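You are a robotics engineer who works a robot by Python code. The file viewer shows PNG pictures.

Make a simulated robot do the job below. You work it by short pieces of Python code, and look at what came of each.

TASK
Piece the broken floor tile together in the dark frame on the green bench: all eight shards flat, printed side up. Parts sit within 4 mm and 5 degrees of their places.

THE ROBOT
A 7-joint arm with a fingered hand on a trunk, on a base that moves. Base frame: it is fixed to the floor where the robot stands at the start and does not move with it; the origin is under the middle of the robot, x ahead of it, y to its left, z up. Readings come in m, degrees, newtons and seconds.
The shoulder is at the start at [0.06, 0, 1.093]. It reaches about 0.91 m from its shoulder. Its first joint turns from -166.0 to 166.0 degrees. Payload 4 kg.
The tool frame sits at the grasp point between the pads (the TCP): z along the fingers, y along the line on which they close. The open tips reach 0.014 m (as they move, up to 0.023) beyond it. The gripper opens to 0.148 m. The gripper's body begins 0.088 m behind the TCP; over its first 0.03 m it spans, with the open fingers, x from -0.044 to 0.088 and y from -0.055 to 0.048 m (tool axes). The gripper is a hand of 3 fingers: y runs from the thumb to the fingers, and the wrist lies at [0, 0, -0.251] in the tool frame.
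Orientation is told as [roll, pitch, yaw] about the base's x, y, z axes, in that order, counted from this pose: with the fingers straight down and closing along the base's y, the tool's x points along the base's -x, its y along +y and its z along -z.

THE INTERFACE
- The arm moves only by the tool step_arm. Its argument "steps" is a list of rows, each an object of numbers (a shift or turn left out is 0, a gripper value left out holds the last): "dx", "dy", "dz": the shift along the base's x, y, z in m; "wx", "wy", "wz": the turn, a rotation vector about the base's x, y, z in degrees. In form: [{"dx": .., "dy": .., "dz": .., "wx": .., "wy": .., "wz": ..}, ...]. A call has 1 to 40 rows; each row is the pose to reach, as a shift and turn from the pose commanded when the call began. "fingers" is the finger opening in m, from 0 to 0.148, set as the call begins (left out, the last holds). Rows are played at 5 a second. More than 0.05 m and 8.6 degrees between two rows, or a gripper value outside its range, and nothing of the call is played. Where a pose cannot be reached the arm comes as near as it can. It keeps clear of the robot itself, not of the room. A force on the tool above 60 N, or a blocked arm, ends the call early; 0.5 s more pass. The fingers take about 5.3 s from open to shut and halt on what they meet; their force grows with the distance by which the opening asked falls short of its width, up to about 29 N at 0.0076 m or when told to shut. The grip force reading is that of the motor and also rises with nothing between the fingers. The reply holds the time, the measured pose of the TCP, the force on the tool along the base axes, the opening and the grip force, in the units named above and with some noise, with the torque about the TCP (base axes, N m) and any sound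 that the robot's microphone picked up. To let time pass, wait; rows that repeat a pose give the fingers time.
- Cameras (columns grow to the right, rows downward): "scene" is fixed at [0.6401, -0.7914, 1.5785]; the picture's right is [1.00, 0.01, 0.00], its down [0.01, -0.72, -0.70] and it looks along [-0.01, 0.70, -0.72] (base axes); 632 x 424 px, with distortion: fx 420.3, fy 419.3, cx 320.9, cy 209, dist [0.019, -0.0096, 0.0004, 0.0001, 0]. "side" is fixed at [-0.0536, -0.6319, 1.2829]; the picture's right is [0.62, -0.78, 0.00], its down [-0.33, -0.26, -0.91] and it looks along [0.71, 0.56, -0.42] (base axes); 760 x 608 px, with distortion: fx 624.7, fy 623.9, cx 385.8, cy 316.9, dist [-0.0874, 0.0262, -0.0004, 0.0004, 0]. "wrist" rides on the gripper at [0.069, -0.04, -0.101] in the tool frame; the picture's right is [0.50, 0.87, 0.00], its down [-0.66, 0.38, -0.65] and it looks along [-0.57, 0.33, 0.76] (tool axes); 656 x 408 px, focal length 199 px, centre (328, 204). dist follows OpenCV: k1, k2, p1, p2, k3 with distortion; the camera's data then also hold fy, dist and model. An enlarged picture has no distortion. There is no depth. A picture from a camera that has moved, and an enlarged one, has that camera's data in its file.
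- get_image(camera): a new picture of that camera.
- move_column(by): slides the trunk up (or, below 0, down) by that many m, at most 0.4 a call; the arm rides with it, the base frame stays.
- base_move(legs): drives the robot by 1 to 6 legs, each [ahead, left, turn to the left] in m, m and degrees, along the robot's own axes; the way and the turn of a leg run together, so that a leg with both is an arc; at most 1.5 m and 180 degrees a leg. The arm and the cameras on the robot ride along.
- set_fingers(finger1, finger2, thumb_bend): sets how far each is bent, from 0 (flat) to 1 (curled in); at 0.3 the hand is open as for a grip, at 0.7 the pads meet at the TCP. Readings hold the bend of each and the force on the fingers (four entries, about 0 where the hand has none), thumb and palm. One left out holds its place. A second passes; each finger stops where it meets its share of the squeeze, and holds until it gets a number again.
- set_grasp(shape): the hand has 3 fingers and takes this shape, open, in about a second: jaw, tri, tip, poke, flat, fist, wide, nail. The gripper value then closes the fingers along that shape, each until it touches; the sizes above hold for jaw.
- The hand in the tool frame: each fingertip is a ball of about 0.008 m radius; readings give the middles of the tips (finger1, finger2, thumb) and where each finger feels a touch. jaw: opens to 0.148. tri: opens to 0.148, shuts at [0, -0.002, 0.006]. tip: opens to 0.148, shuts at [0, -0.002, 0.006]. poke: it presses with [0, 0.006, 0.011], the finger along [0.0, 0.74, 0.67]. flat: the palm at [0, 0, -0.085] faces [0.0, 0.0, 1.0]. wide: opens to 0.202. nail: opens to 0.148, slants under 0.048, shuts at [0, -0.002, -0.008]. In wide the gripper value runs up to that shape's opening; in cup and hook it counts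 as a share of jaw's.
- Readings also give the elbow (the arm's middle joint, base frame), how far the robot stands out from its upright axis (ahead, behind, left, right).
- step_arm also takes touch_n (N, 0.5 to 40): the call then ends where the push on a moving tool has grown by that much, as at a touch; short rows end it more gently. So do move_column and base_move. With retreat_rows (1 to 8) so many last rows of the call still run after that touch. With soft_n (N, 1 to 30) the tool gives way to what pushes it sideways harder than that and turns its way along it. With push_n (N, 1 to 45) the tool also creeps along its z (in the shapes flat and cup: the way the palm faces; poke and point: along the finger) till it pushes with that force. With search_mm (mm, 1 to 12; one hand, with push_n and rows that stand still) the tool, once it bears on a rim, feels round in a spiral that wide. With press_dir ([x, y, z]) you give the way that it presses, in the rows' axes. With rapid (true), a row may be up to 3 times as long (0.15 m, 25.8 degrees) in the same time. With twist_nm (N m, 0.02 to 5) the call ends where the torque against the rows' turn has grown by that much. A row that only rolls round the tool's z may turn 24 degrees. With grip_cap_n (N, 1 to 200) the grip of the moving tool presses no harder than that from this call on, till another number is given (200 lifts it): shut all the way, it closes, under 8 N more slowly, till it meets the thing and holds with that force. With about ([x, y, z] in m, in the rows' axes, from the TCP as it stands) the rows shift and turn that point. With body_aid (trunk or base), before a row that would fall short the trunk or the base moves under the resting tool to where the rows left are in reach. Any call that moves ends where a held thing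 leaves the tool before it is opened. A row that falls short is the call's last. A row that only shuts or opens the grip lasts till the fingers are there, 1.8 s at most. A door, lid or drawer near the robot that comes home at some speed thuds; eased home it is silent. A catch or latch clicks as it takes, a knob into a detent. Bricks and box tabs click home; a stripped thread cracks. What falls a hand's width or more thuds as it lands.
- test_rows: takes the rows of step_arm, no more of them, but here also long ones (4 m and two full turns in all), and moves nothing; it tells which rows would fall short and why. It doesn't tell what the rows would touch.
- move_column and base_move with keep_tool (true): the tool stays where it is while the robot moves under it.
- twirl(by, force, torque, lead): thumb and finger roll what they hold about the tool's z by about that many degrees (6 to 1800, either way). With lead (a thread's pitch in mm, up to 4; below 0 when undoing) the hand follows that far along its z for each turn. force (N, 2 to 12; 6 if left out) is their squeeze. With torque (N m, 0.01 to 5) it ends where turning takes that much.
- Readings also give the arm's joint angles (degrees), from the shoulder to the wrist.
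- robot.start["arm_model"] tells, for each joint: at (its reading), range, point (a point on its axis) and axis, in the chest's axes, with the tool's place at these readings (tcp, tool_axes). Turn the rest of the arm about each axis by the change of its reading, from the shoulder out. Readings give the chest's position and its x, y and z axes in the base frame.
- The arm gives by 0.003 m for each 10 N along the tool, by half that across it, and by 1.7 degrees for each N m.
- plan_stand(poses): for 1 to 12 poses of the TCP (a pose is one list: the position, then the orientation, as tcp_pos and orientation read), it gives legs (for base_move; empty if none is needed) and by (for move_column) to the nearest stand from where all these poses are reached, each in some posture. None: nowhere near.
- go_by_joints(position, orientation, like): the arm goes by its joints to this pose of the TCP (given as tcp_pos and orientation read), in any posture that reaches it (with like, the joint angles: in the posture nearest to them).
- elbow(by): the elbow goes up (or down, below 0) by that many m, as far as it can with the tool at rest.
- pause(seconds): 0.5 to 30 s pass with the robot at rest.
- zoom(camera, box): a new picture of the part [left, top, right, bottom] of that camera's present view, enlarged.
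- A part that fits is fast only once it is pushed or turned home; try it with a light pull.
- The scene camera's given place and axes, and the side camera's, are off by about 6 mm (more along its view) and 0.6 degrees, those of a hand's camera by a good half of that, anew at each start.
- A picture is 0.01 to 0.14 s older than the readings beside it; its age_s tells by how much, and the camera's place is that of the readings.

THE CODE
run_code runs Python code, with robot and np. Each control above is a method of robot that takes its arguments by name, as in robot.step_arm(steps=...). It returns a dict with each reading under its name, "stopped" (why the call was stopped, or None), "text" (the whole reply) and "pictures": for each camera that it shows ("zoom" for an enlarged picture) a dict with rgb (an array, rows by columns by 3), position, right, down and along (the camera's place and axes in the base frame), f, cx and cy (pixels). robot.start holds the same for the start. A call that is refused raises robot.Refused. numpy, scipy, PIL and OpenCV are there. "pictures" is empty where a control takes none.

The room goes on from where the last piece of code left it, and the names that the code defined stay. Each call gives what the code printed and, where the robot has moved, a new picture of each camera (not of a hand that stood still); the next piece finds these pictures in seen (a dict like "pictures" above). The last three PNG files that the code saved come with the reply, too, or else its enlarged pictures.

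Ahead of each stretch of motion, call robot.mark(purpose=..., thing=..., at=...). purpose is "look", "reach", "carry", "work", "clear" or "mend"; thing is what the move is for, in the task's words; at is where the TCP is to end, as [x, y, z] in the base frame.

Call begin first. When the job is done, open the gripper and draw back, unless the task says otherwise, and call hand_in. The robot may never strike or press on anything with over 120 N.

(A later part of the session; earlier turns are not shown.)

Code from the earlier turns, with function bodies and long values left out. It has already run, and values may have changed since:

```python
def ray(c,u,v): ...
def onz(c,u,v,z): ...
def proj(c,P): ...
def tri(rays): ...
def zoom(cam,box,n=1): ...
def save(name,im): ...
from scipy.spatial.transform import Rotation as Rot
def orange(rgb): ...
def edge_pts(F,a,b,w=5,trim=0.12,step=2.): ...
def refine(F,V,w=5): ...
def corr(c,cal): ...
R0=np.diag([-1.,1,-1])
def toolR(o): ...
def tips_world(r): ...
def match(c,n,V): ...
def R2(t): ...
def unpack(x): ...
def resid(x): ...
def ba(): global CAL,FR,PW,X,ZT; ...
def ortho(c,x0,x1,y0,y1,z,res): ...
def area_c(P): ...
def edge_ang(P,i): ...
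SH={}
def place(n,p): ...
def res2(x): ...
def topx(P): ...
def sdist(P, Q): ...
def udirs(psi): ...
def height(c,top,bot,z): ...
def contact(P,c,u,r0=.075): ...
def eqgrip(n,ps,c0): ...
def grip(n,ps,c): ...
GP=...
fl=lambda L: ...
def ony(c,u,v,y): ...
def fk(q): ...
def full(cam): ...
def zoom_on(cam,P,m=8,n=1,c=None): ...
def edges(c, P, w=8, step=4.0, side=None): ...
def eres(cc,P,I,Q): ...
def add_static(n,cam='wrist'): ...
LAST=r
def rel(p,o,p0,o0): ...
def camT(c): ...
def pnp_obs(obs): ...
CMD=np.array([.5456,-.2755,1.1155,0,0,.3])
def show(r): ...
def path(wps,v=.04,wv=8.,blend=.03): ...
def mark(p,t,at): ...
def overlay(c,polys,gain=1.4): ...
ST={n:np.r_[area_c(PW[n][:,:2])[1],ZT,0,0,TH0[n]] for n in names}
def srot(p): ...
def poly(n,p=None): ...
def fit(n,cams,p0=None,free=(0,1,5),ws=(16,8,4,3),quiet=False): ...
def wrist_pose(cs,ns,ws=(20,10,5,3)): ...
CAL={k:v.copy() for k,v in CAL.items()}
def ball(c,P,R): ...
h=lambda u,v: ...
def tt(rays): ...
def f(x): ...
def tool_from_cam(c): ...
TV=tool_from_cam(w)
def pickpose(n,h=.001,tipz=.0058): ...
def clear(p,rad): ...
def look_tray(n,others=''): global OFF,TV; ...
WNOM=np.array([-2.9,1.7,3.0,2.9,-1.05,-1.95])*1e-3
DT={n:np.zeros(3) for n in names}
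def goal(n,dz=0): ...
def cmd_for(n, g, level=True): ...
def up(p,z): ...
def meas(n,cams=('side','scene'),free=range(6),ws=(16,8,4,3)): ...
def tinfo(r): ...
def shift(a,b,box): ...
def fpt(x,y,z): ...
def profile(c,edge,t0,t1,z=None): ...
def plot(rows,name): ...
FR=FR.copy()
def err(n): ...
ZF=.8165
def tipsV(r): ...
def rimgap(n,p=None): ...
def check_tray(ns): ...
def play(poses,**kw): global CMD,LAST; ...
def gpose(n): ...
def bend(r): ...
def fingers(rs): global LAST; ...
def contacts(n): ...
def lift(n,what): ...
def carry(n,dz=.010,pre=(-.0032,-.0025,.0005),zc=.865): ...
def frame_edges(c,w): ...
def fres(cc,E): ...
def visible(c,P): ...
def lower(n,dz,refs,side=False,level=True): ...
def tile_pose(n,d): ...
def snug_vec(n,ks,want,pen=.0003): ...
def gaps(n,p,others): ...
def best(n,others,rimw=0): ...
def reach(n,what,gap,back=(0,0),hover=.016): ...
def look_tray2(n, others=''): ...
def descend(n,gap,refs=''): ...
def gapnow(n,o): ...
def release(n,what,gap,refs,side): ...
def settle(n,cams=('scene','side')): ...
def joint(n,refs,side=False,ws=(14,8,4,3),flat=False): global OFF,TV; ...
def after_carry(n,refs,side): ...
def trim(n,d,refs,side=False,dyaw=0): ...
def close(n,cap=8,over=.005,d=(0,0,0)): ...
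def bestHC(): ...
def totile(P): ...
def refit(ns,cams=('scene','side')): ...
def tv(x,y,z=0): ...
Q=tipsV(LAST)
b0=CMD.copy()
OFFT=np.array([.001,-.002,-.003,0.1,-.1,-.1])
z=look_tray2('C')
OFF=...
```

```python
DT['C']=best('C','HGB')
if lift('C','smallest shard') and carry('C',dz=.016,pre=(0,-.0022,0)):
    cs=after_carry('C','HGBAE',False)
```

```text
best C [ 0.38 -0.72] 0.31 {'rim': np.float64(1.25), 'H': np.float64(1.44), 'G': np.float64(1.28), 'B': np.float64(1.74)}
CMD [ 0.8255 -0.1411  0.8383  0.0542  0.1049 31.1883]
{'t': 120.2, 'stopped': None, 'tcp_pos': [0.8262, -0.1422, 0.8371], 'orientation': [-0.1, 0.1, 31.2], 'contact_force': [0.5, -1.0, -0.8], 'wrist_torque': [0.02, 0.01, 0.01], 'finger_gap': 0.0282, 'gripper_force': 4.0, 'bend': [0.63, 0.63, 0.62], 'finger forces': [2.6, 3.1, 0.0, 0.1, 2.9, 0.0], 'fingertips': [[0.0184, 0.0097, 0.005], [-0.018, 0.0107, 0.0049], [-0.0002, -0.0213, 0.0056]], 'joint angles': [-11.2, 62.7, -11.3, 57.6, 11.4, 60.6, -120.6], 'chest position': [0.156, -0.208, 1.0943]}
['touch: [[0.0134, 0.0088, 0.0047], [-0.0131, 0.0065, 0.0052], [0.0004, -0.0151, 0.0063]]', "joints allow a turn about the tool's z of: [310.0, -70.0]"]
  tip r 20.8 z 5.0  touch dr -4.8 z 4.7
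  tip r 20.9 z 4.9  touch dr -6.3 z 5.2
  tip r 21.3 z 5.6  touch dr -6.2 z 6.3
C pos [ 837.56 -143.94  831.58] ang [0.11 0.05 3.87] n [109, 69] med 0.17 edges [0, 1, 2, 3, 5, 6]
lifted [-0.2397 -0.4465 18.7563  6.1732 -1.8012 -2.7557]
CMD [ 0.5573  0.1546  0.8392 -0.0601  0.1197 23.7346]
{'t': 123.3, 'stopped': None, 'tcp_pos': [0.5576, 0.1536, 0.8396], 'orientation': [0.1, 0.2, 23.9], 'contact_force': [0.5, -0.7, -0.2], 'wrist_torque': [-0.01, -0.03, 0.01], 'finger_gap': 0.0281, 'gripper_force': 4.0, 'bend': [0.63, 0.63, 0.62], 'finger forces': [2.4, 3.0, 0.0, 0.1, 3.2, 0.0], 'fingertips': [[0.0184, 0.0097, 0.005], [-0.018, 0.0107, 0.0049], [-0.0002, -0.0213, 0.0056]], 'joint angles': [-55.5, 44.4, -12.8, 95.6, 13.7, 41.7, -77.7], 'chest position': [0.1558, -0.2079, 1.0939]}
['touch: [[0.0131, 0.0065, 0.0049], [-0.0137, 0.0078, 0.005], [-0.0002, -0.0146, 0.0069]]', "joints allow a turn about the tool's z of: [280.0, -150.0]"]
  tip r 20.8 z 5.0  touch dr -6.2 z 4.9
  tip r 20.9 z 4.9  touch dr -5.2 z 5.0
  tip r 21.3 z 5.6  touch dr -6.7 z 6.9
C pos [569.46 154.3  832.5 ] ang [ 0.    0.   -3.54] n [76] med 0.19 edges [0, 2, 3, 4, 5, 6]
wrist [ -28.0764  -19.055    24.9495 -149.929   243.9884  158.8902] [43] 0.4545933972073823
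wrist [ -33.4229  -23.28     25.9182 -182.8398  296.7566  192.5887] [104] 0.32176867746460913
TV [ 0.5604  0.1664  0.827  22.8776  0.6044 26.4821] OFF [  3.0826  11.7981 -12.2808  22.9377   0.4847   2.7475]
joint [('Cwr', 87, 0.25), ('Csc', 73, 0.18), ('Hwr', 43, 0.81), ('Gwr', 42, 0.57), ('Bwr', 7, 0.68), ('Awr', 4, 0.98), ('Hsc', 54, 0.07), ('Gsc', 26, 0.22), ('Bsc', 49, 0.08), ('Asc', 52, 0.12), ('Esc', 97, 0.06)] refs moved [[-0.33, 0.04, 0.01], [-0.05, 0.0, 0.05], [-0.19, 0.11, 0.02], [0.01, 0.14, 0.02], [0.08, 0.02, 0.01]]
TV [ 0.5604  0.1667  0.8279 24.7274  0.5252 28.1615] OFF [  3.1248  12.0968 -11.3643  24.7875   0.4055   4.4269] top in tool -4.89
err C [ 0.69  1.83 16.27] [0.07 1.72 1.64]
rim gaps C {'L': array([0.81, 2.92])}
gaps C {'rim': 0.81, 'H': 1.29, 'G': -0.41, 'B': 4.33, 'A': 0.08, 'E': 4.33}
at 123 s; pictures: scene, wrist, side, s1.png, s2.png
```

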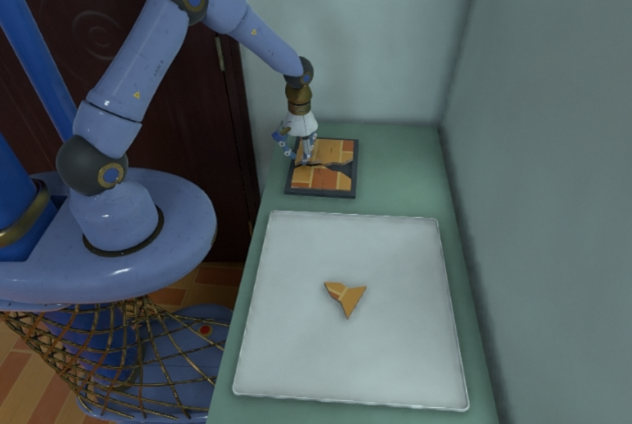

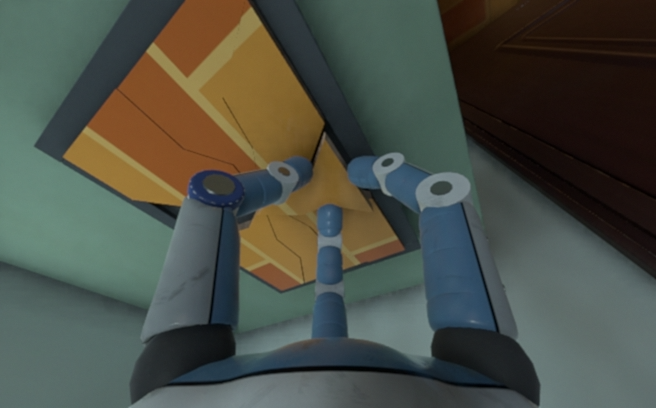

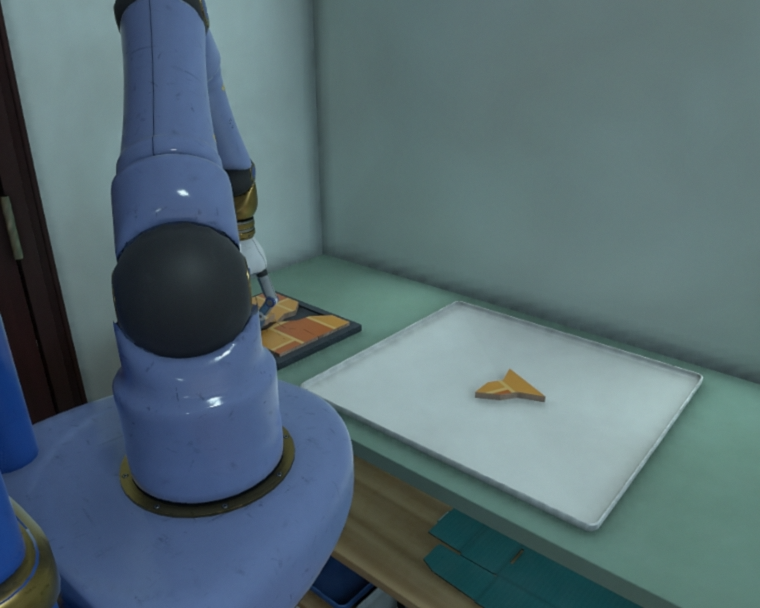

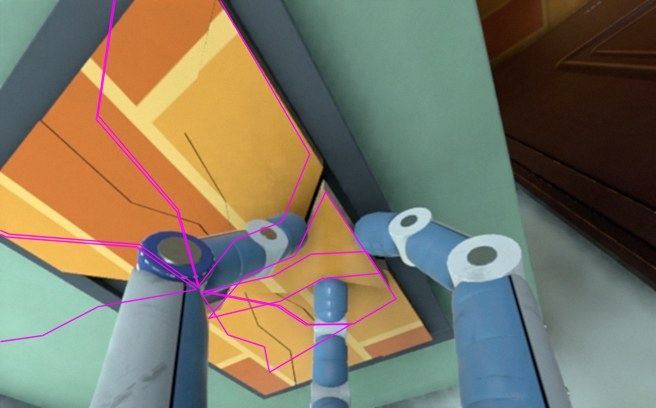

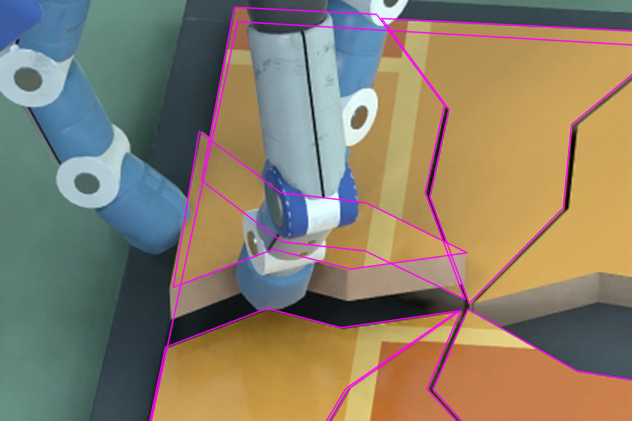

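```python
for m,d in zip('HGBAE',[[-0.33, 0.04, 0.01], [-0.05, 0.0, 0.05], [-0.19, 0.11, 0.02], [0.01, 0.14, 0.02], [0.08, 0.02, 0.01]]): ST[m][[0,1,5]]-=np.array(d)/[1e3,1e3,57.3]
def inhand(T,S): R=toolR(T[3:]); return R.T@(S[:3]-T[:3]),R.T@srot(S)
def fromhand(T,ih,yaw0):
    R=toolR(T[3:]); M=R@ih[1]; yaw=np.arctan2(M[1,0],M[0,0]); yaw+=2*np.pi*np.round((yaw0-yaw)/2/np.pi); rv=Rot.from_matrix(M@Rot.from_rotvec([0,0,-yaw]).as_matrix()).as_rotvec()
    return np.r_[T[:3]+R@ih[0],rv[:2],yaw]
IH=inhand(np.array([.8277,-.143,.816,-.22,-.2,31.10]),np.r_[.8378,-.14349,.81282,0,0,np.radians(4.03)])
def locate(n,refs,side=False):
    global TV
    CAL['wrist']=np.array([-3,1.5,5,-1,-1,-6.])*1e-3; c=full('wrist'); wrist_pose([c],[m for m in refs if visible(c,poly(m))],ws=(5,4,3))
    TV=tool_from_cam(c); ST[n]=fromhand(TV,IH,FR[2]); err(n); return joint(n,refs,side,ws=(10,6,4,3))
cs=locate('C','HGBAEF')
save('s1.png',overlay(cs[0],[poly(m) for m in 'C'],1.6)); save('s2.png',overlay(cs[1],[poly(m) for m in 'C'],1.8))
```

```text
wrist [-3.7753  3.3799  5.2836  5.6438  3.3992 -4.3678] [41, 29, 24, 9, 48, 23] 0.1613606871593895
err C [ 0.3   0.72 17.13] [0.02 0.64 0.4 ]
joint [('Cwr', 97, 0.06), ('Csc', 80, 0.07), ('Hwr', 78, 0.05), ('Gwr', 91, 0.07), ('Bwr', 47, 0.06), ('Awr', 88, 0.08), ('Ewr', 186, 0.05), ('Fwr', 121, 0.07), ('Hsc', 54, 0.1), ('Gsc', 28, 0.24), ('Bsc', 50, 0.11), ('Asc', 52, 0.16), ('Esc', 98, 0.08), ('Fsc', 87, 0.11)] refs moved [[0.02, 0.13, 0.03], [-0.03, 0.18, -0.02], [-0.14, 0.21, 0.02], [-0.03, 0.09, -0.02], [0.03, 0.04, 0.03], [0.06, 0.05, 0.04]]
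TV [ 0.5595  0.1551  0.8366 -0.0388  0.1949 23.8458] OFF [ 2.1531  0.5341 -2.6212  0.0214  0.0752  0.1112] top in tool 3.03
err C [ 0.4   0.41 17.09] [0.09 0.35 0.28]
rim gaps C {'L': array([1.45, 2.02])}
gaps C {'rim': 1.45, 'H': 1.28, 'G': 1.02, 'B': 1.98, 'A': 1.1, 'E': 2.02, 'F': 2.43}
at 123 s; pictures: s1.png, s2.png
```

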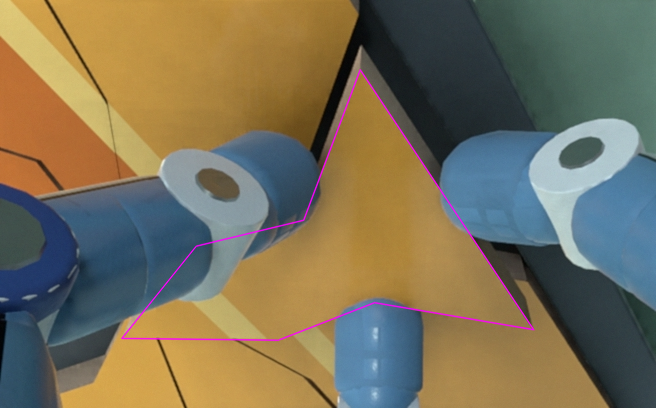

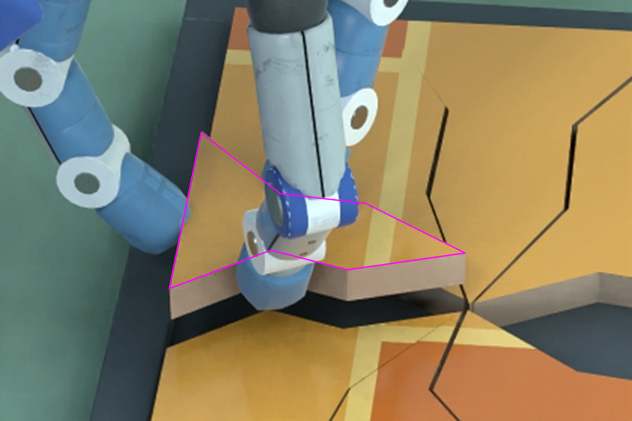

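```python
DT['C']=best('C','HGBAE'); IH=inhand(TV,ST['C'])
def lower(n,dz,refs,side=False):
    g=goal(n,dz); tg=cmd_for(n,g,np.abs(ST[n][3:5]).max()>.008); h=CMD[2]-tg[2]
    r=play([tg+[0,0,h*.6,0,0,0],tg+[0,0,h*.25,0,0,0],tg+[0,0,h*.05,0,0,0],tg],touch_n=3)
    return locate(n,refs,side)
cs=lower('C',.011,'HGBAEF')
g=gapnow('C','HGBAEF')
if min(g.values())>.65 and ST['C'][2]-ZF<.0118 and LAST['contact_force'][2]<1: release('C','smallest shard',.036,'HGBAEF',False)
```

```text
best C [ 0.35 -0.58] 0.3 {'rim': np.float64(1.23), 'H': np.float64(1.47), 'G': np.float64(1.29), 'B': np.float64(1.62), 'A': np.float64(1.74), 'E': np.float64(1.86)}
CMD [ 0.5569  0.1544  0.8332 -0.0601  0.1197 23.4499]
{'t': 124.5, 'stopped': None, 'tcp_pos': [0.5571, 0.1541, 0.8326], 'orientation': [0.1, 0.2, 23.4], 'contact_force': [0.4, -0.6, -0.5], 'wrist_torque': [0.01, 0.0, -0.03], 'finger_gap': 0.0281, 'gripper_force': 4.1, 'bend': [0.63, 0.63, 0.62], 'finger forces': [2.4, 3.0, 0.0, 0.0, 3.7, 0.0], 'fingertips': [[0.0184, 0.0097, 0.005], [-0.018, 0.0107, 0.0049], [-0.0002, -0.0213, 0.0056]], 'joint angles': [-55.3, 45.2, -12.6, 95.4, 13.9, 41.0, -77.4], 'chest position': [0.1558, -0.208, 1.0939]}
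['touch: [[0.012, 0.0069, 0.0053], [-0.0133, 0.0067, 0.0057], [0.0006, -0.0156, 0.0075]]', "joints allow a turn about the tool's z of: [280.0, -150.0]"]
  tip r 20.8 z 5.0  touch dr -7.0 z 5.3
  tip r 20.9 z 4.9  touch dr -6.0 z 5.7
  tip r 21.3 z 5.6  touch dr -5.7 z 7.5
wrist [-2.5051  3.8465  6.5488  2.5077 -0.234  -2.0625] [41, 25, 25, 10, 49, 22] 0.12322720700443136
err C [ 0.76  0.92 10.77] [ 0.16  0.51 -0.22]
joint [('Cwr', 100, 0.14), ('Csc', 80, 0.12), ('Hwr', 78, 0.05), ('Gwr', 89, 0.05), ('Bwr', 46, 0.05), ('Awr', 94, 0.1), ('Ewr', 186, 0.06), ('Fwr', 126, 0.09), ('Hsc', 47, 0.07), ('Gsc', 24, 0.2), ('Bsc', 46, 0.12), ('Asc', 54, 0.13), ('Esc', 98, 0.11), ('Fsc', 87, 0.11)] refs moved [[-0.02, 0.04, 0.01], [-0.06, 0.06, -0.02], [-0.05, 0.02, 0.0], [-0.01, 0.04, -0.0], [-0.03, 0.02, 0.01], [-0.0, 0.05, 0.05]]
TV [ 0.5596  0.1556  0.8301  0.0138  0.1454 23.3683] OFF [ 2.7203  1.2759 -3.0698  0.0739  0.0257 -0.0816] top in tool 3.24
err C [ 0.56  0.78 10.35] [ 0.87  0.64 -0.1 ]
rim gaps C {'L': array([1.8 , 1.94])}
gaps C {'rim': 1.8, 'H': 1.81, 'G': 0.27, 'B': 2.14, 'A': 0.97, 'E': 2.16, 'F': 2.35}
gaps C {'rim': 1.8, 'H': 1.81, 'G': 0.27, 'B': 2.14, 'A': 0.97, 'E': 2.16, 'F': 2.35}
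at 125 s; pictures: scene, wrist, side, 1142_zoom.png, 1143_zoom.png, 1144_zoom.png
```

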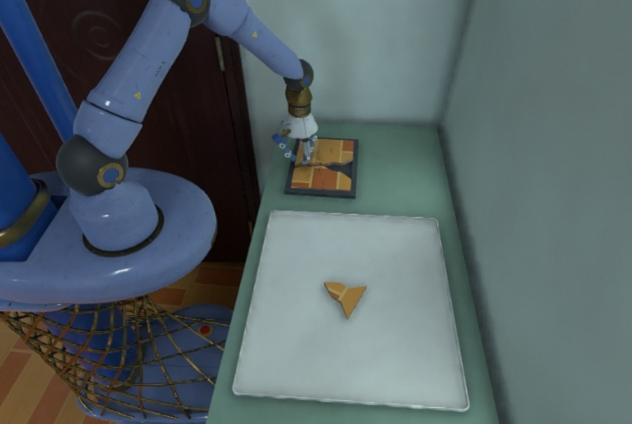

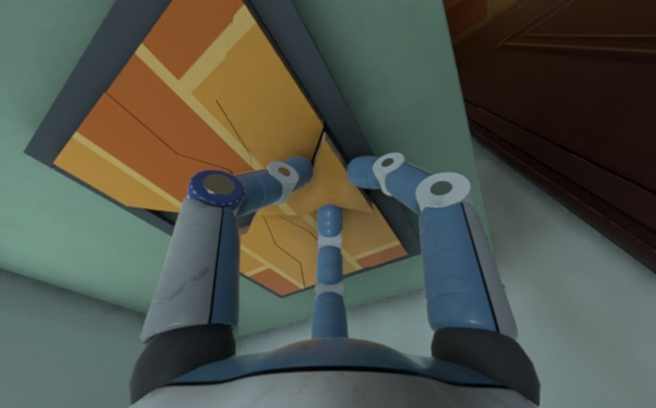

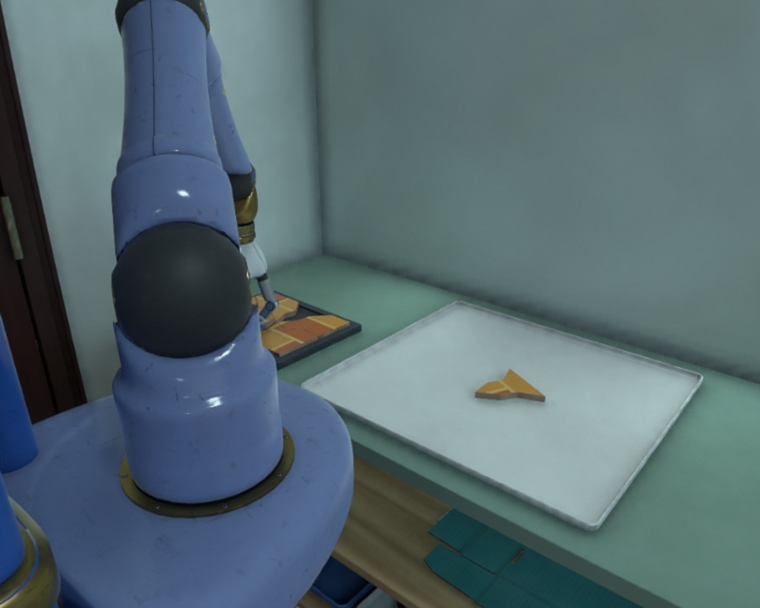

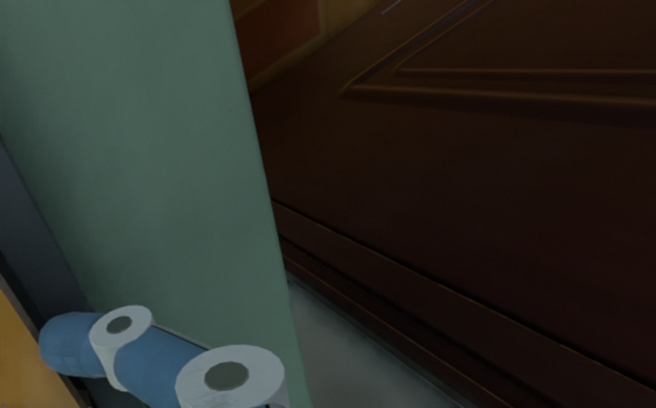

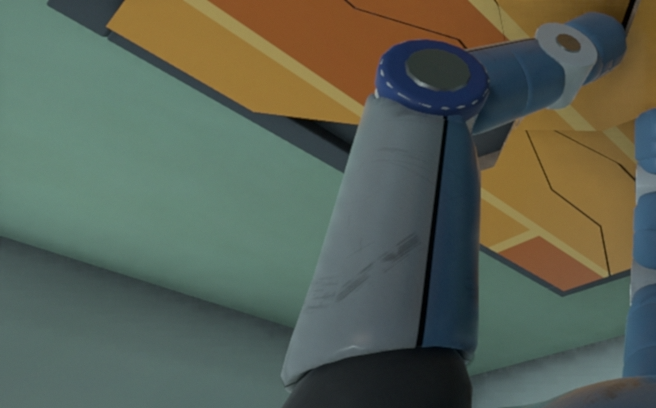

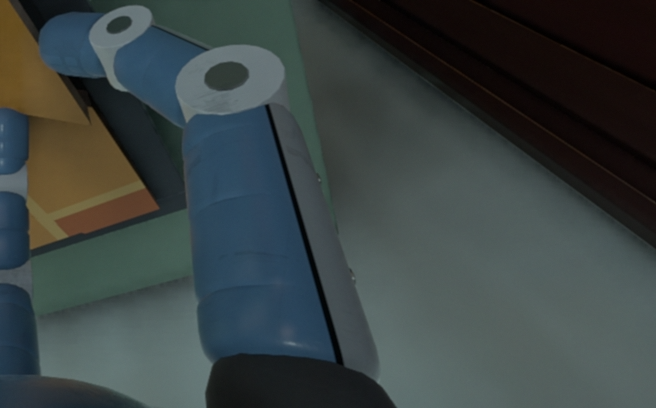

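```python
def trim(n,d,refs,side=False,dyaw=0):
    d=np.array(d)*1e-3; t=CMD+np.r_[d,0,0,dyaw]; r=play([CMD+(t-CMD)*.85,t]); return locate(n,refs,side)
cs=trim('C',[-.5,-.7,.7],'HGBAEF')
g=gapnow('C','HGBAEF')
if min(g.values())>.6 and ST['C'][2]-ZF<.012 and LAST['contact_force'][2]<1: release('C','smallest shard',.035,'HGBAEF',False)
```

```text
CMD [ 0.5564  0.1537  0.8339 -0.0601  0.1197 23.4499]
{'t': 125.0, 'stopped': None, 'tcp_pos': [0.5566, 0.1539, 0.8337], 'orientation': [0.1, 0.2, 23.4], 'contact_force': [-0.1, -0.3, -0.9], 'wrist_torque': [0.01, 0.02, -0.02], 'finger_gap': 0.0281, 'gripper_force': 4.1, 'bend': [0.63, 0.63, 0.62], 'finger forces': [2.4, 3.1, 0.0, 0.1, 3.3, 0.0], 'fingertips': [[0.0184, 0.0097, 0.005], [-0.018, 0.0107, 0.0049], [-0.0002, -0.0213, 0.0056]], 'joint angles': [-55.4, 45.0, -12.6, 95.8, 13.9, 40.9, -77.4], 'chest position': [0.1558, -0.208, 1.0939]}
['touch: [[0.0137, 0.0069, 0.0046], [-0.0135, 0.0077, 0.0047], [0.0003, -0.0147, 0.0062]]', "joints allow a turn about the tool's z of: [280.0, -150.0]"]
  tip r 20.8 z 5.0  touch dr -5.5 z 4.6
  tip r 20.9 z 4.9  touch dr -5.4 z 4.7
  tip r 21.3 z 5.6  touch dr -6.6 z 6.2
wrist [-2.5132  3.7625  6.6688  3.7348  1.3953 -2.6873] [41, 24, 25, 8, 49, 22] 0.11351419595873893
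err C [ 0.08  0.37 11.1 ] [ 0.14  0.52 -0.25]
joint [('Cwr', 100, 0.13), ('Csc', 78, 0.1), ('Hwr', 76, 0.04), ('Gwr', 88, 0.04), ('Bwr', 48, 0.05), ('Awr', 90, 0.08), ('Ewr', 186, 0.05), ('Fwr', 126, 0.09), ('Hsc', 47, 0.12), ('Gsc', 22, 0.18), ('Bsc', 50, 0.11), ('Asc', 53, 0.11), ('Esc', 99, 0.1), ('Fsc', 87, 0.1)] refs moved [[0.0, -0.01, 0.0], [0.01, 0.05, -0.01], [-0.05, 0.01, 0.0], [0.02, 0.01, -0.01], [0.02, 0.01, 0.0], [0.01, 0.01, 0.01]]
TV [ 0.559   0.1551  0.8304  0.0184  0.1585 23.3494] OFF [ 2.5679  1.3905 -3.4461  0.0785  0.0388 -0.1005] top in tool 3.52
err C [ 0.01  0.28 10.39] [ 0.71  0.5  -0.17]
rim gaps C {'L': array([1.32, 1.39])}
gaps C {'rim': 1.32, 'H': 1.71, 'G': 1.0, 'B': 1.72, 'A': 1.71, 'E': 1.96, 'F': 3.07}
gaps C {'rim': 1.32, 'H': 1.71, 'G': 1.0, 'B': 1.72, 'A': 1.71, 'E': 1.96, 'F': 3.07}
CMD [ 0.5564  0.1537  0.8339 -0.0601  0.1197 23.4499]
{'t': 126.3, 'stopped': None, 'tcp_pos': [0.5567, 0.1539, 0.8338], 'orientation': [0.1, 0.2, 23.4], 'contact_force': [-0.4, -0.4, -0.8], 'wrist_torque': [0.0, -0.02, 0.01], 'finger_gap': 0.0348, 'gripper_force': 0.1, 'bend': [0.61, 0.61, 0.61], 'finger forces': [0.1, 0.0, 0.0, 0.0, 0.1, 0.0], 'fingertips': [[0.0207, 0.0124, 0.0065], [-0.0222, 0.0128, 0.0065], [-0.0004, -0.0254, 0.0063]], 'joint angles': [-55.4, 45.0, -12.6, 95.7, 13.9, 40.9, -77.4], 'chest position': [0.1558, -0.208, 1.0939]}
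['mean force: [0.1, 0.17, -0.13]', "joints allow a turn about the tool's z of: [280.0, -150.0]"]
joint [('Cwr', 174, 0.09), ('Csc', 123, 0.1), ('Hwr', 78, 0.04), ('Gwr', 180, 0.05), ('Bwr', 47, 0.04), ('Awr', 93, 0.1), ('Ewr', 180, 0.06), ('Fwr', 133, 0.09), ('Hsc', 23, 0.66), ('Gsc', 45, 0.15), ('Bsc', 47, 0.1), ('Asc', 51, 0.14), ('Esc', 99, 0.1), ('Fsc', 87, 0.09)] refs moved [[0.02, -0.13, 0.01], [-0.03, -0.11, 0.01], [-0.03, -0.02, 0.01], [-0.03, -0.03, 0.0], [-0.02, -0.01, 0.0], [-0.03, -0.02, 0.02]]
TV [ 0.5587  0.1549  0.8307  0.0267  0.1054 23.3901] OFF [ 2.3295  1.1865 -3.2026  0.0869 -0.0143 -0.0598] top in tool 14.00
err C [-1.81 -1.37  0.15] [ 0.24 -0.07 -0.36]
rim gaps C {'L': array([-0.26, -0.42])}
gaps C {'rim': -0.42, 'H': 0.27, 'G': 3.22, 'B': 1.09, 'A': 4.23, 'E': 2.95, 'F': 5.53}
release shift [ -1.8186  -1.6592 -10.2391] [-0.4734 -0.5748 -0.196 ] hand [-0.2384 -0.204   0.2435  0.0083 -0.0531  0.0406]
gaps C {'rim': -0.42, 'H': 0.27, 'G': 3.22, 'B': 1.09, 'A': 4.23, 'E': 2.95, 'F': 5.53}
at 126 s; pictures: scene, wrist, side, s1.png, s2.png
```

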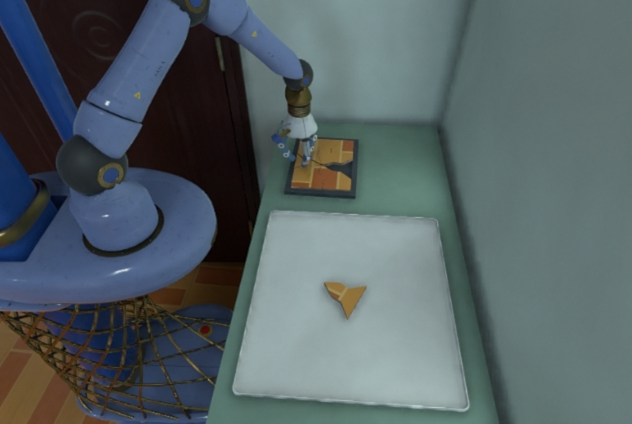

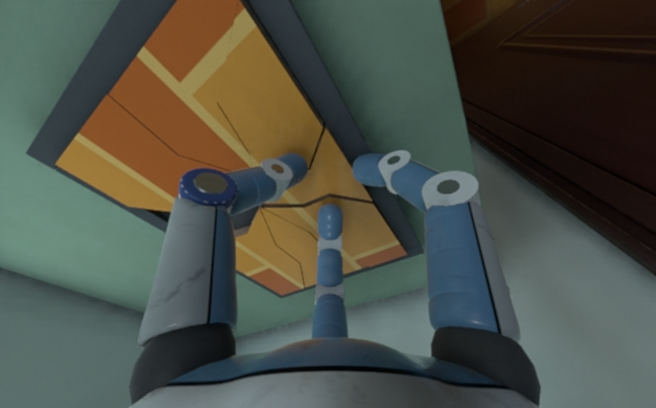

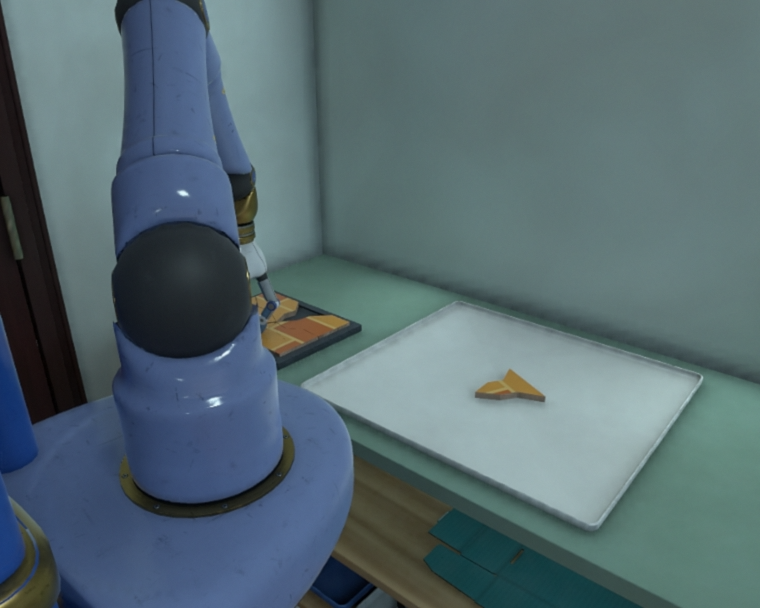

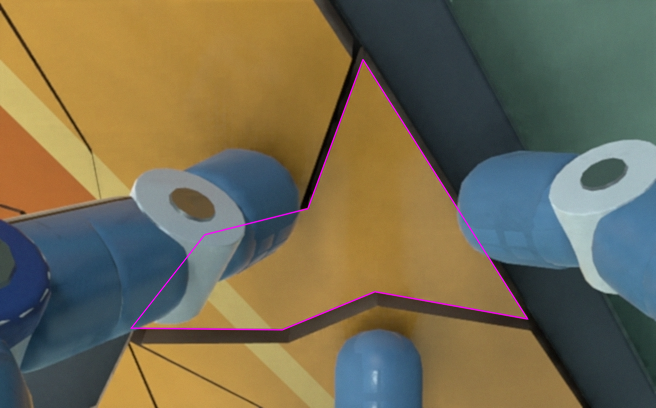

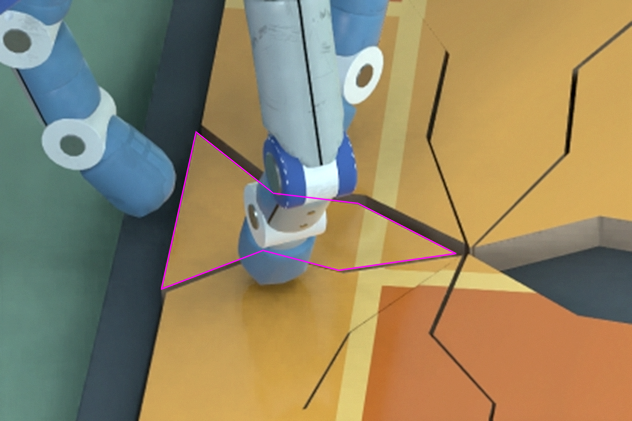

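```python
DT['C']*=0; ST['C'][2:5]=[ZF,0,0]; err('C')
Q=tipsV(LAST); print(totile(Q),(Q[:,2]-ZF)*1e3)
ft=np.c_[np.array([[.866,.5],[-.866,.5],[0,-1]])*.0255,np.full(3,.0058)]
u=udirs(np.radians(TV[5]))[0]; ax=np.array([-u[1],u[0],0])
Rn=Rot.from_rotvec(np.radians(10)*ax).as_matrix()@toolR([0,0,TV[5]]); Qn=ft@Rn.T
tip=fpt(np.array([-.0875]),np.array([-.006]),ZF+.0033)[0]; pn=tip-Qn[0]
on=Rot.from_matrix(Rn@R0.T).as_euler('xyz',degrees=True); hh=((pn+Qn)[:,2]-ZF)*1e3; print(on,totile(pn+Qn),hh)
assert hh[1:].min()>9
tg=np.r_[pn,on]-OFF*[1,1,1,0,0,1]; b0=CMD.copy(); mark('work','smallest shard',tg+tv(4.5,1.2))
r=play([b0+(tg-b0)*k+[0,0,h,0,0,0] for k,h in ((.2,.001),(.55,.001),(.85,.0005),(1,0))]+[tg+tv(*d) for d in ((1.8,0),(3,.4),(3.9,.9),(4.5,1.2))],touch_n=2.5)
refit('C',('scene',)); cs=joint('C','HGBAEF',ws=(10,6,4,3)); Q=tipsV(LAST); print(totile(Q),(Q[:,2]-ZF)*1e3)
save('s1.png',overlay(cs[0],[poly('C')],1.6))
```

```text
err C [-1.5  -1.98  0.  ] [ 0.    0.   -0.06]
[[-88.8186  -2.3795]
 [-50.8498  17.5938]
 [-52.7683 -26.347 ]] [7.6954 7.6167 7.839 ]
[-5.0384 -8.6492 23.7713] [[-87.5     -6.    ]
 [-48.8027  14.2247]
 [-50.9504 -29.89  ]] [3.3    9.9418 9.9419]
CMD [ 0.5621  0.1513  0.8331 -5.0384 -8.6492 23.8312]
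{'t': 128.1, 'stopped': None, 'tcp_pos': [0.5626, 0.1504, 0.833], 'orientation': [-5.0, -8.5, 23.9], 'contact_force': [-0.5, -0.3, -0.5], 'wrist_torque': [-0.04, 0.01, -0.02], 'finger_gap': 0.0351, 'gripper_force': 0.0, 'bend': [0.61, 0.61, 0.61], 'finger forces': [0.7, 0.0, 0.1, 0.0, 0.1, 0.1], 'fingertips': [[0.022, 0.0125, 0.0058], [-0.0221, 0.0116, 0.0057], [-0.0004, -0.0254, 0.0063]], 'joint angles': [-63.9, 43.5, -18.8, 101.8, 9.0, 31.1, -70.0], 'chest position': [0.1558, -0.208, 1.0939]}
['touch: [[0.0178, 0.0109, 0.0123], -, -]', "joints allow a turn about the tool's z of: [280.0, -150.0]"]
  tip r 25.3 z 5.8  touch dr -4.4 z 12.3
err C [ 1.1  -1.98  0.  ] [ 0.    0.   -0.47]
rim gaps C {'L': array([2.6 , 1.98])}
joint [('Cwr', 121, 0.1), ('Csc', 72, 0.13), ('Hwr', 70, 0.03), ('Gwr', 156, 0.06), ('Bwr', 43, 0.05), ('Awr', 72, 0.1), ('Ewr', 127, 0.05), ('Fwr', 152, 0.16), ('Hsc', 19, 0.63), ('Gsc', 35, 0.12), ('Bsc', 46, 0.07), ('Asc', 54, 0.12), ('Esc', 99, 0.1), ('Fsc', 88, 0.11)] refs moved [[-0.04, -0.07, 0.01], [-0.07, -0.0, -0.01], [-0.02, -0.02, 0.0], [-0.04, 0.02, -0.0], [0.02, -0.02, 0.01], [0.05, -0.02, -0.01]]
TV [ 0.5643  0.1516  0.8301 -4.9775 -8.6217 23.7829] OFF [ 2.2469  0.367  -2.9992  0.0609  0.0275 -0.0482] top in tool 13.37
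err C [ 1.15 -1.95  0.28] [-0.17  0.1  -0.47]
rim gaps C {'L': array([2.64, 2.03])}
gaps C {'rim': 2.03, 'H': -0.09, 'G': 0.87, 'B': -0.49, 'A': 2.75, 'E': 0.39, 'F': 3.86}
[[-82.8522  -5.8089]
 [-43.8262  13.5957]
 [-46.0814 -29.2379]] [ 3.5602 10.3468  9.6768]
at 128 s; pictures: scene, wrist, side, s1.png
```

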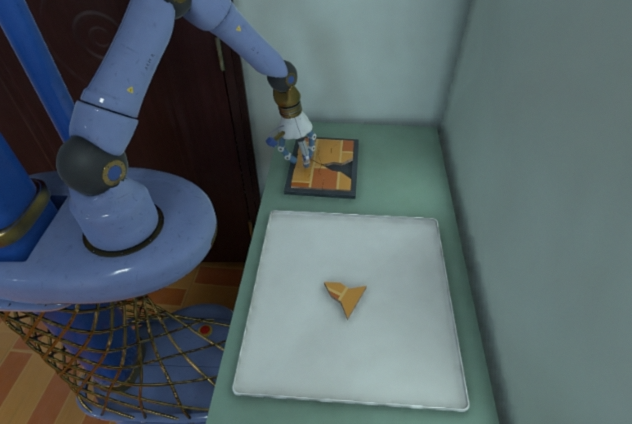

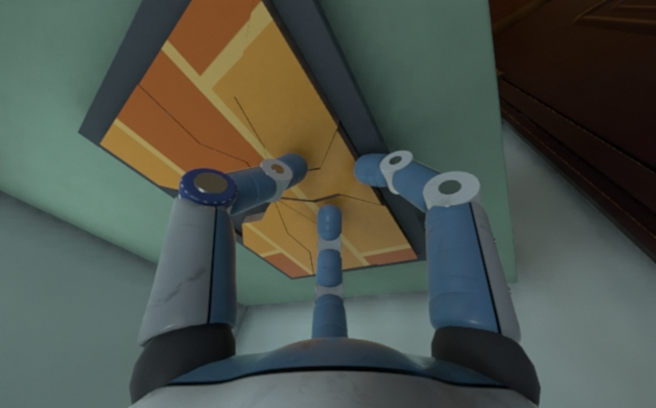

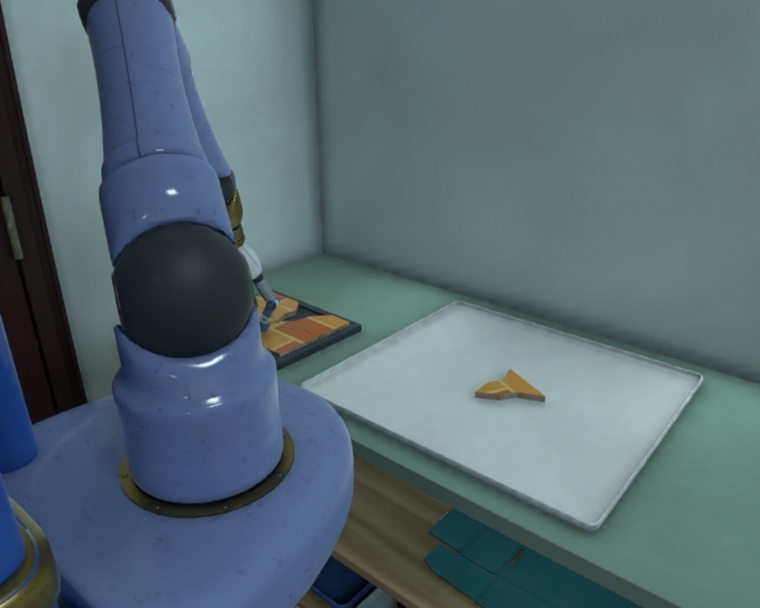

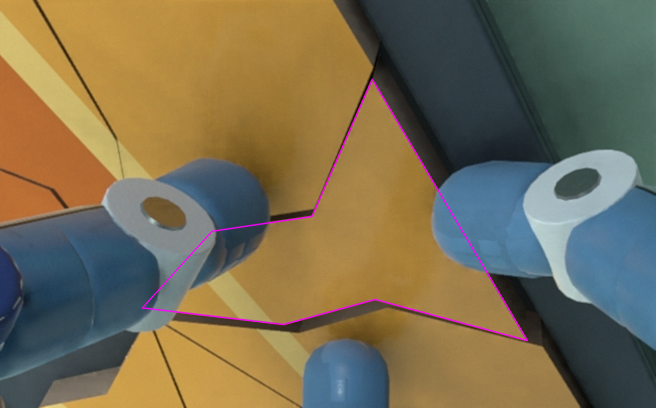

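```python
best('D','FEBACH')
for ps in (78,81,84,87,90):
    for c in ((8,-2),(9,-2),(10,-2),(11,-1.5),(12,-1)):
        g=grip('D',ps-120,c); Q=g['c']+g['r'][:,None]*udirs(np.radians(ps-120)); cp=sdist(SH['D'],Q)[1]
        print(ps,c,np.round(g['r']*1e3,1),np.round(g['ang']),np.round(np.linalg.norm(cp[:,None]-SH['D'][None],axis=2).min(1)*1e3,1))
print(np.round(SH['D']*1e3,1))
```

```text
best D [ 0.26 -0.23] 0.13 {'rim': np.float64(0.7), 'F': np.float64(0.85), 'E': np.float64(0.87), 'B': np.float64(2.55), 'A': np.float64(1.15), 'C': np.float64(1.85), 'H': np.float64(3.18)}
78 (8, -2) [27.8 27.8 29. ] [23. 12. 33.] [ 3.9 31.9 10.8]
78 (9, -2) [28.5 26.8 29.2] [23. 12. 33.] [ 5. 32. 10.]
78 (10, -2) [29.2 25.7 29.4] [23. 12. 33.] [ 6.  32.   9.1]
78 (11, -1.5) [29.5 24.7 30.2] [23. 12. 33.] [ 7.2 32.3  8.6]
78 (12, -1) [29.8 23.7 30.9] [23. 12. 33.] [ 8.4 32.6  8.1]
81 (8, -2) [27.4 27.5 28.1] [-30.   9.  30.] [ 2.8 32.5  9.1]
81 (9, -2) [27.9 26.5 28.3] [20.  9. 30.] [ 3.4 32.5  8.2]
81 (10, -2) [28.6 25.5 28.5] [20.  9. 30.] [ 4.4 32.6  7.3]
81 (11, -1.5) [28.9 24.5 29.2] [20.  9. 30.] [ 5.5 32.9  6.8]
81 (12, -1) [29.2 23.5 30. ] [20.  9. 30.] [ 6.7 33.2  6.2]
84 (8, -2) [28.3 27.3 27.3] [-33.   6.  27.] [ 4.5 33.1  7.4]
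84 (9, -2) [28.1 26.3 27.5] [-33.   6.  27.] [ 3.4 33.1  6.5]
84 (10, -2) [28.1 25.3 27.7] [17.  6. 27.] [ 2.8 33.2  5.6]
84 (11, -1.5) [28.4 24.3 28.4] [17.  6. 27.] [ 4.  33.5  5. ]
84 (12, -1) [28.7 23.3 29.1] [17.  6. 27.] [ 5.1 33.8  4.5]
87 (8, -2) [29.4 27.2 26.6] [-36.   3.  24.] [ 6.4 33.8  5.9]
87 (9, -2) [29.2 26.2 26.8] [-36.   3.  24.] [ 5.2 33.8  5. ]
87 (10, -2) [29.  25.2 27. ] [-36.   3.  24.] [ 4.1 33.8  4. ]
87 (11, -1.5) [28.1 24.2 27.7] [-36.   3.  24.] [ 2.8 34.1  3.4]
87 (12, -1) [28.3 23.2 28.4] [14.  3. 24.] [ 3.6 34.4  2.8]
90 (8, -2) [30.6 27.2 26.1] [-39.   0.  21.] [ 8.3 34.5  4.4]
90 (9, -2) [30.4 26.2 26.2] [-39.   0.  21.] [ 7.2 34.5  3.5]
90 (10, -2) [30.2 25.2 26.4] [-39.   0.  21.] [ 6.1 34.5  2.5]
90 (11, -1.5) [29.3 24.2 27.1] [-39.   0.  21.] [ 4.7 34.7  1.9]
90 (12, -1) [28.5 23.2 28.1] [-39.   0. -13.] [ 3.2 35.   2.1]
[[-55.6   5.9]
 [-24.1  21.7]
 [  0.1  17.7]
 [ 29.7  43.4]
 [ 29.7 -47.3]
 [  0.2 -19.8]
 [-26.3 -15.7]]
at 128 s; pictures: none, as the robot has not moved
```

```python
ST['C'][2:5]=[ZF,0,0]
GP['D']=grip('D',-36,(8.5,-1.8)); check_tray('D'); ZG=.8171
OFFT=np.array([.001,-.003,-.0028,0,-.1,-.1])
r=reach('D','last shard',.054,back=(-.005,0))
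CAL['wrist']=WNOM.copy(); check_tray('D')
z=look_tray2('D'); save('s1.png',overlay(z,[poly('D')]))
if np.abs(OFF-OFFT)[:3].max()<.003 and np.abs(OFF[3:]).max()<.8:
    OFF=OFF*.6+OFFT*.4
    e=descend('D',.054)
    if np.abs(e[:2]).max()<2 and -1.1<e[2]<.9: close('D',cap=8,d=(-e[0]*.8,-e[1]*.8,-max(e[2],0)))
```

```text
D pos [ 679.46 -287.02  812.7 ] ang [  0.     0.   -28.21] n [276, 189] med 0.11 edges [0, 1, 2, 3, 4, 5, 6]
   moved [ 0.09 -0.01]
{'D': array([5.9, 8.1, 6.6])}
CMD [  0.6851  -0.2896   0.8359   0.       0.1    -64.1074]
{'t': 131.8, 'stopped': None, 'tcp_pos': [0.6859, -0.2907, 0.8352], 'orientation': [-0.2, 0.0, -64.2], 'contact_force': [-0.2, 0.1, 0.2], 'wrist_torque': [-0.01, -0.02, 0.0], 'finger_gap': 0.0546, 'gripper_force': 0.0, 'bend': [0.55, 0.56, 0.55], 'finger forces': [0.1, 0.0, 0.0, 0.0, 0.0, 0.1], 'fingertips': [[0.0319, 0.0186, 0.0057], [-0.03, 0.0172, 0.0054], [0.0005, -0.0348, 0.0052]], 'joint angles': [-13.7, 46.7, -32.5, 100.7, 34.9, 43.1, -62.6], 'chest position': [0.156, -0.2081, 1.0941]}
["joints allow a turn about the tool's z of: [260.0, -180.0]"]
D pos [ 679.46 -287.02  812.7 ] ang [  0.    0.  -28.2] n [233, 143] med 0.12 edges [0, 1, 2, 3, 4, 5, 6]
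   moved [-0.  0.]
wrist [-1.7881  6.4618  4.372  16.0134 -2.0487 -6.649 ] [89] 0.09600938680025105
wrist [-2.3835  4.1461  4.4679  4.4454  0.6085 -4.5611] [238] 0.09906011409225257
TV [  0.6863  -0.2936   0.8333  -0.1475   0.2096 -64.0924] OFF [ 1.1847 -4.0112 -2.6105 -0.1475  0.1096  0.015 ]
CMD [  0.685   -0.289    0.8198   0.0885  -0.0258 -64.1694]
{'t': 133.2, 'stopped': None, 'tcp_pos': [0.685, -0.2902, 0.8208], 'orientation': [-0.2, 0.0, -64.1], 'contact_force': [0.4, 0.0, -0.9], 'wrist_torque': [0.04, -0.01, -0.01], 'finger_gap': 0.0546, 'gripper_force': 0.1, 'bend': [0.55, 0.56, 0.55], 'finger forces': [0.0, 0.0, 0.1, 0.0, 0.1, 0.0], 'fingertips': [[0.0319, 0.0186, 0.0057], [-0.03, 0.0172, 0.0054], [0.0005, -0.0348, 0.0052]], 'joint angles': [-12.7, 48.4, -31.1, 100.6, 35.8, 41.3, -63.3], 'chest position': [0.1559, -0.2081, 1.094]}
["joints allow a turn about the tool's z of: [260.0, -180.0]"]
wrist [-3.7729  2.6548  5.7461 -1.971   2.4112 -4.8309] [243] 0.09727873289440965
TV [  0.6863  -0.2929   0.8169   0.0778  -0.0964 -64.0023] OFF [ 1.3378 -3.9179 -2.9279 -0.0107 -0.0706  0.1671]
off [ 0.227  -0.3112 -0.2416  0.0778 -0.0964  0.1981]
contact r [28.1669 26.4566 27.4418] ang [-33.   6.  27.] to vertex [ 3.7 33.2  6.6]
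CMD [  0.6848  -0.2888   0.8198   0.0885  -0.0258 -64.1694]
{'t': 134.6, 'stopped': None, 'tcp_pos': [0.6851, -0.2904, 0.8188], 'orientation': [-0.2, 0.0, -64.1], 'contact_force': [0.4, -0.3, 0.7], 'wrist_torque': [0.0, -0.01, 0.01], 'finger_gap': 0.0423, 'gripper_force': 8.1, 'bend': [0.59, 0.6, 0.59], 'finger forces': [5.6, 5.8, 0.0, 0.1, 6.0, 0.1], 'fingertips': [[0.0243, 0.0142, 0.0052], [-0.0234, 0.0136, 0.0049], [0.0006, -0.0275, 0.0061]], 'joint angles': [-12.7, 48.4, -31.1, 100.8, 35.9, 41.1, -63.4], 'chest position': [0.1559, -0.2081, 1.094]}
['mean force: [0.34, 0.17, 0.13]', 'touch: [[0.022, 0.0089, 0.0052], [-0.0183, 0.0095, 0.0058], [0.0029, -0.0221, 0.005]]', "joints allow a turn about the tool's z of: [260.0, -180.0]"]
  tip r 28.1 z 5.2  touch dr -4.4 z 5.2
  tip r 27.1 z 4.9  touch dr -6.4 z 5.8
  tip r 27.5 z 6.1  touch dr -5.2 z 5.0
D pos [ 678.35 -286.62  813.26] ang [ -0.15  -0.59 -28.4 ] n [208, 105] med 0.08 edges [0, 1, 2, 3, 4, 5, 6]
moved [ -1.1068   0.4033   0.5657  -2.5485 -10.2978  -3.5108]
wrist [-3.037   1.174   4.4708 -5.5091  3.075  -5.013 ] [213] 0.10621550355964975
TV [  0.6855  -0.293    0.8161   0.2124  -0.2278 -64.0446] OFF [ 0.6889 -4.2153 -3.6874  0.1238 -0.202   0.1248]
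contact r [28.407  25.9808 27.224 ] ang [-34.   6.  27.] to vertex [ 3.4 33.1  5.9]
top in tool 2.8371388079346804
at 135 s; pictures: scene, wrist, side, s1.png, s2.png
```

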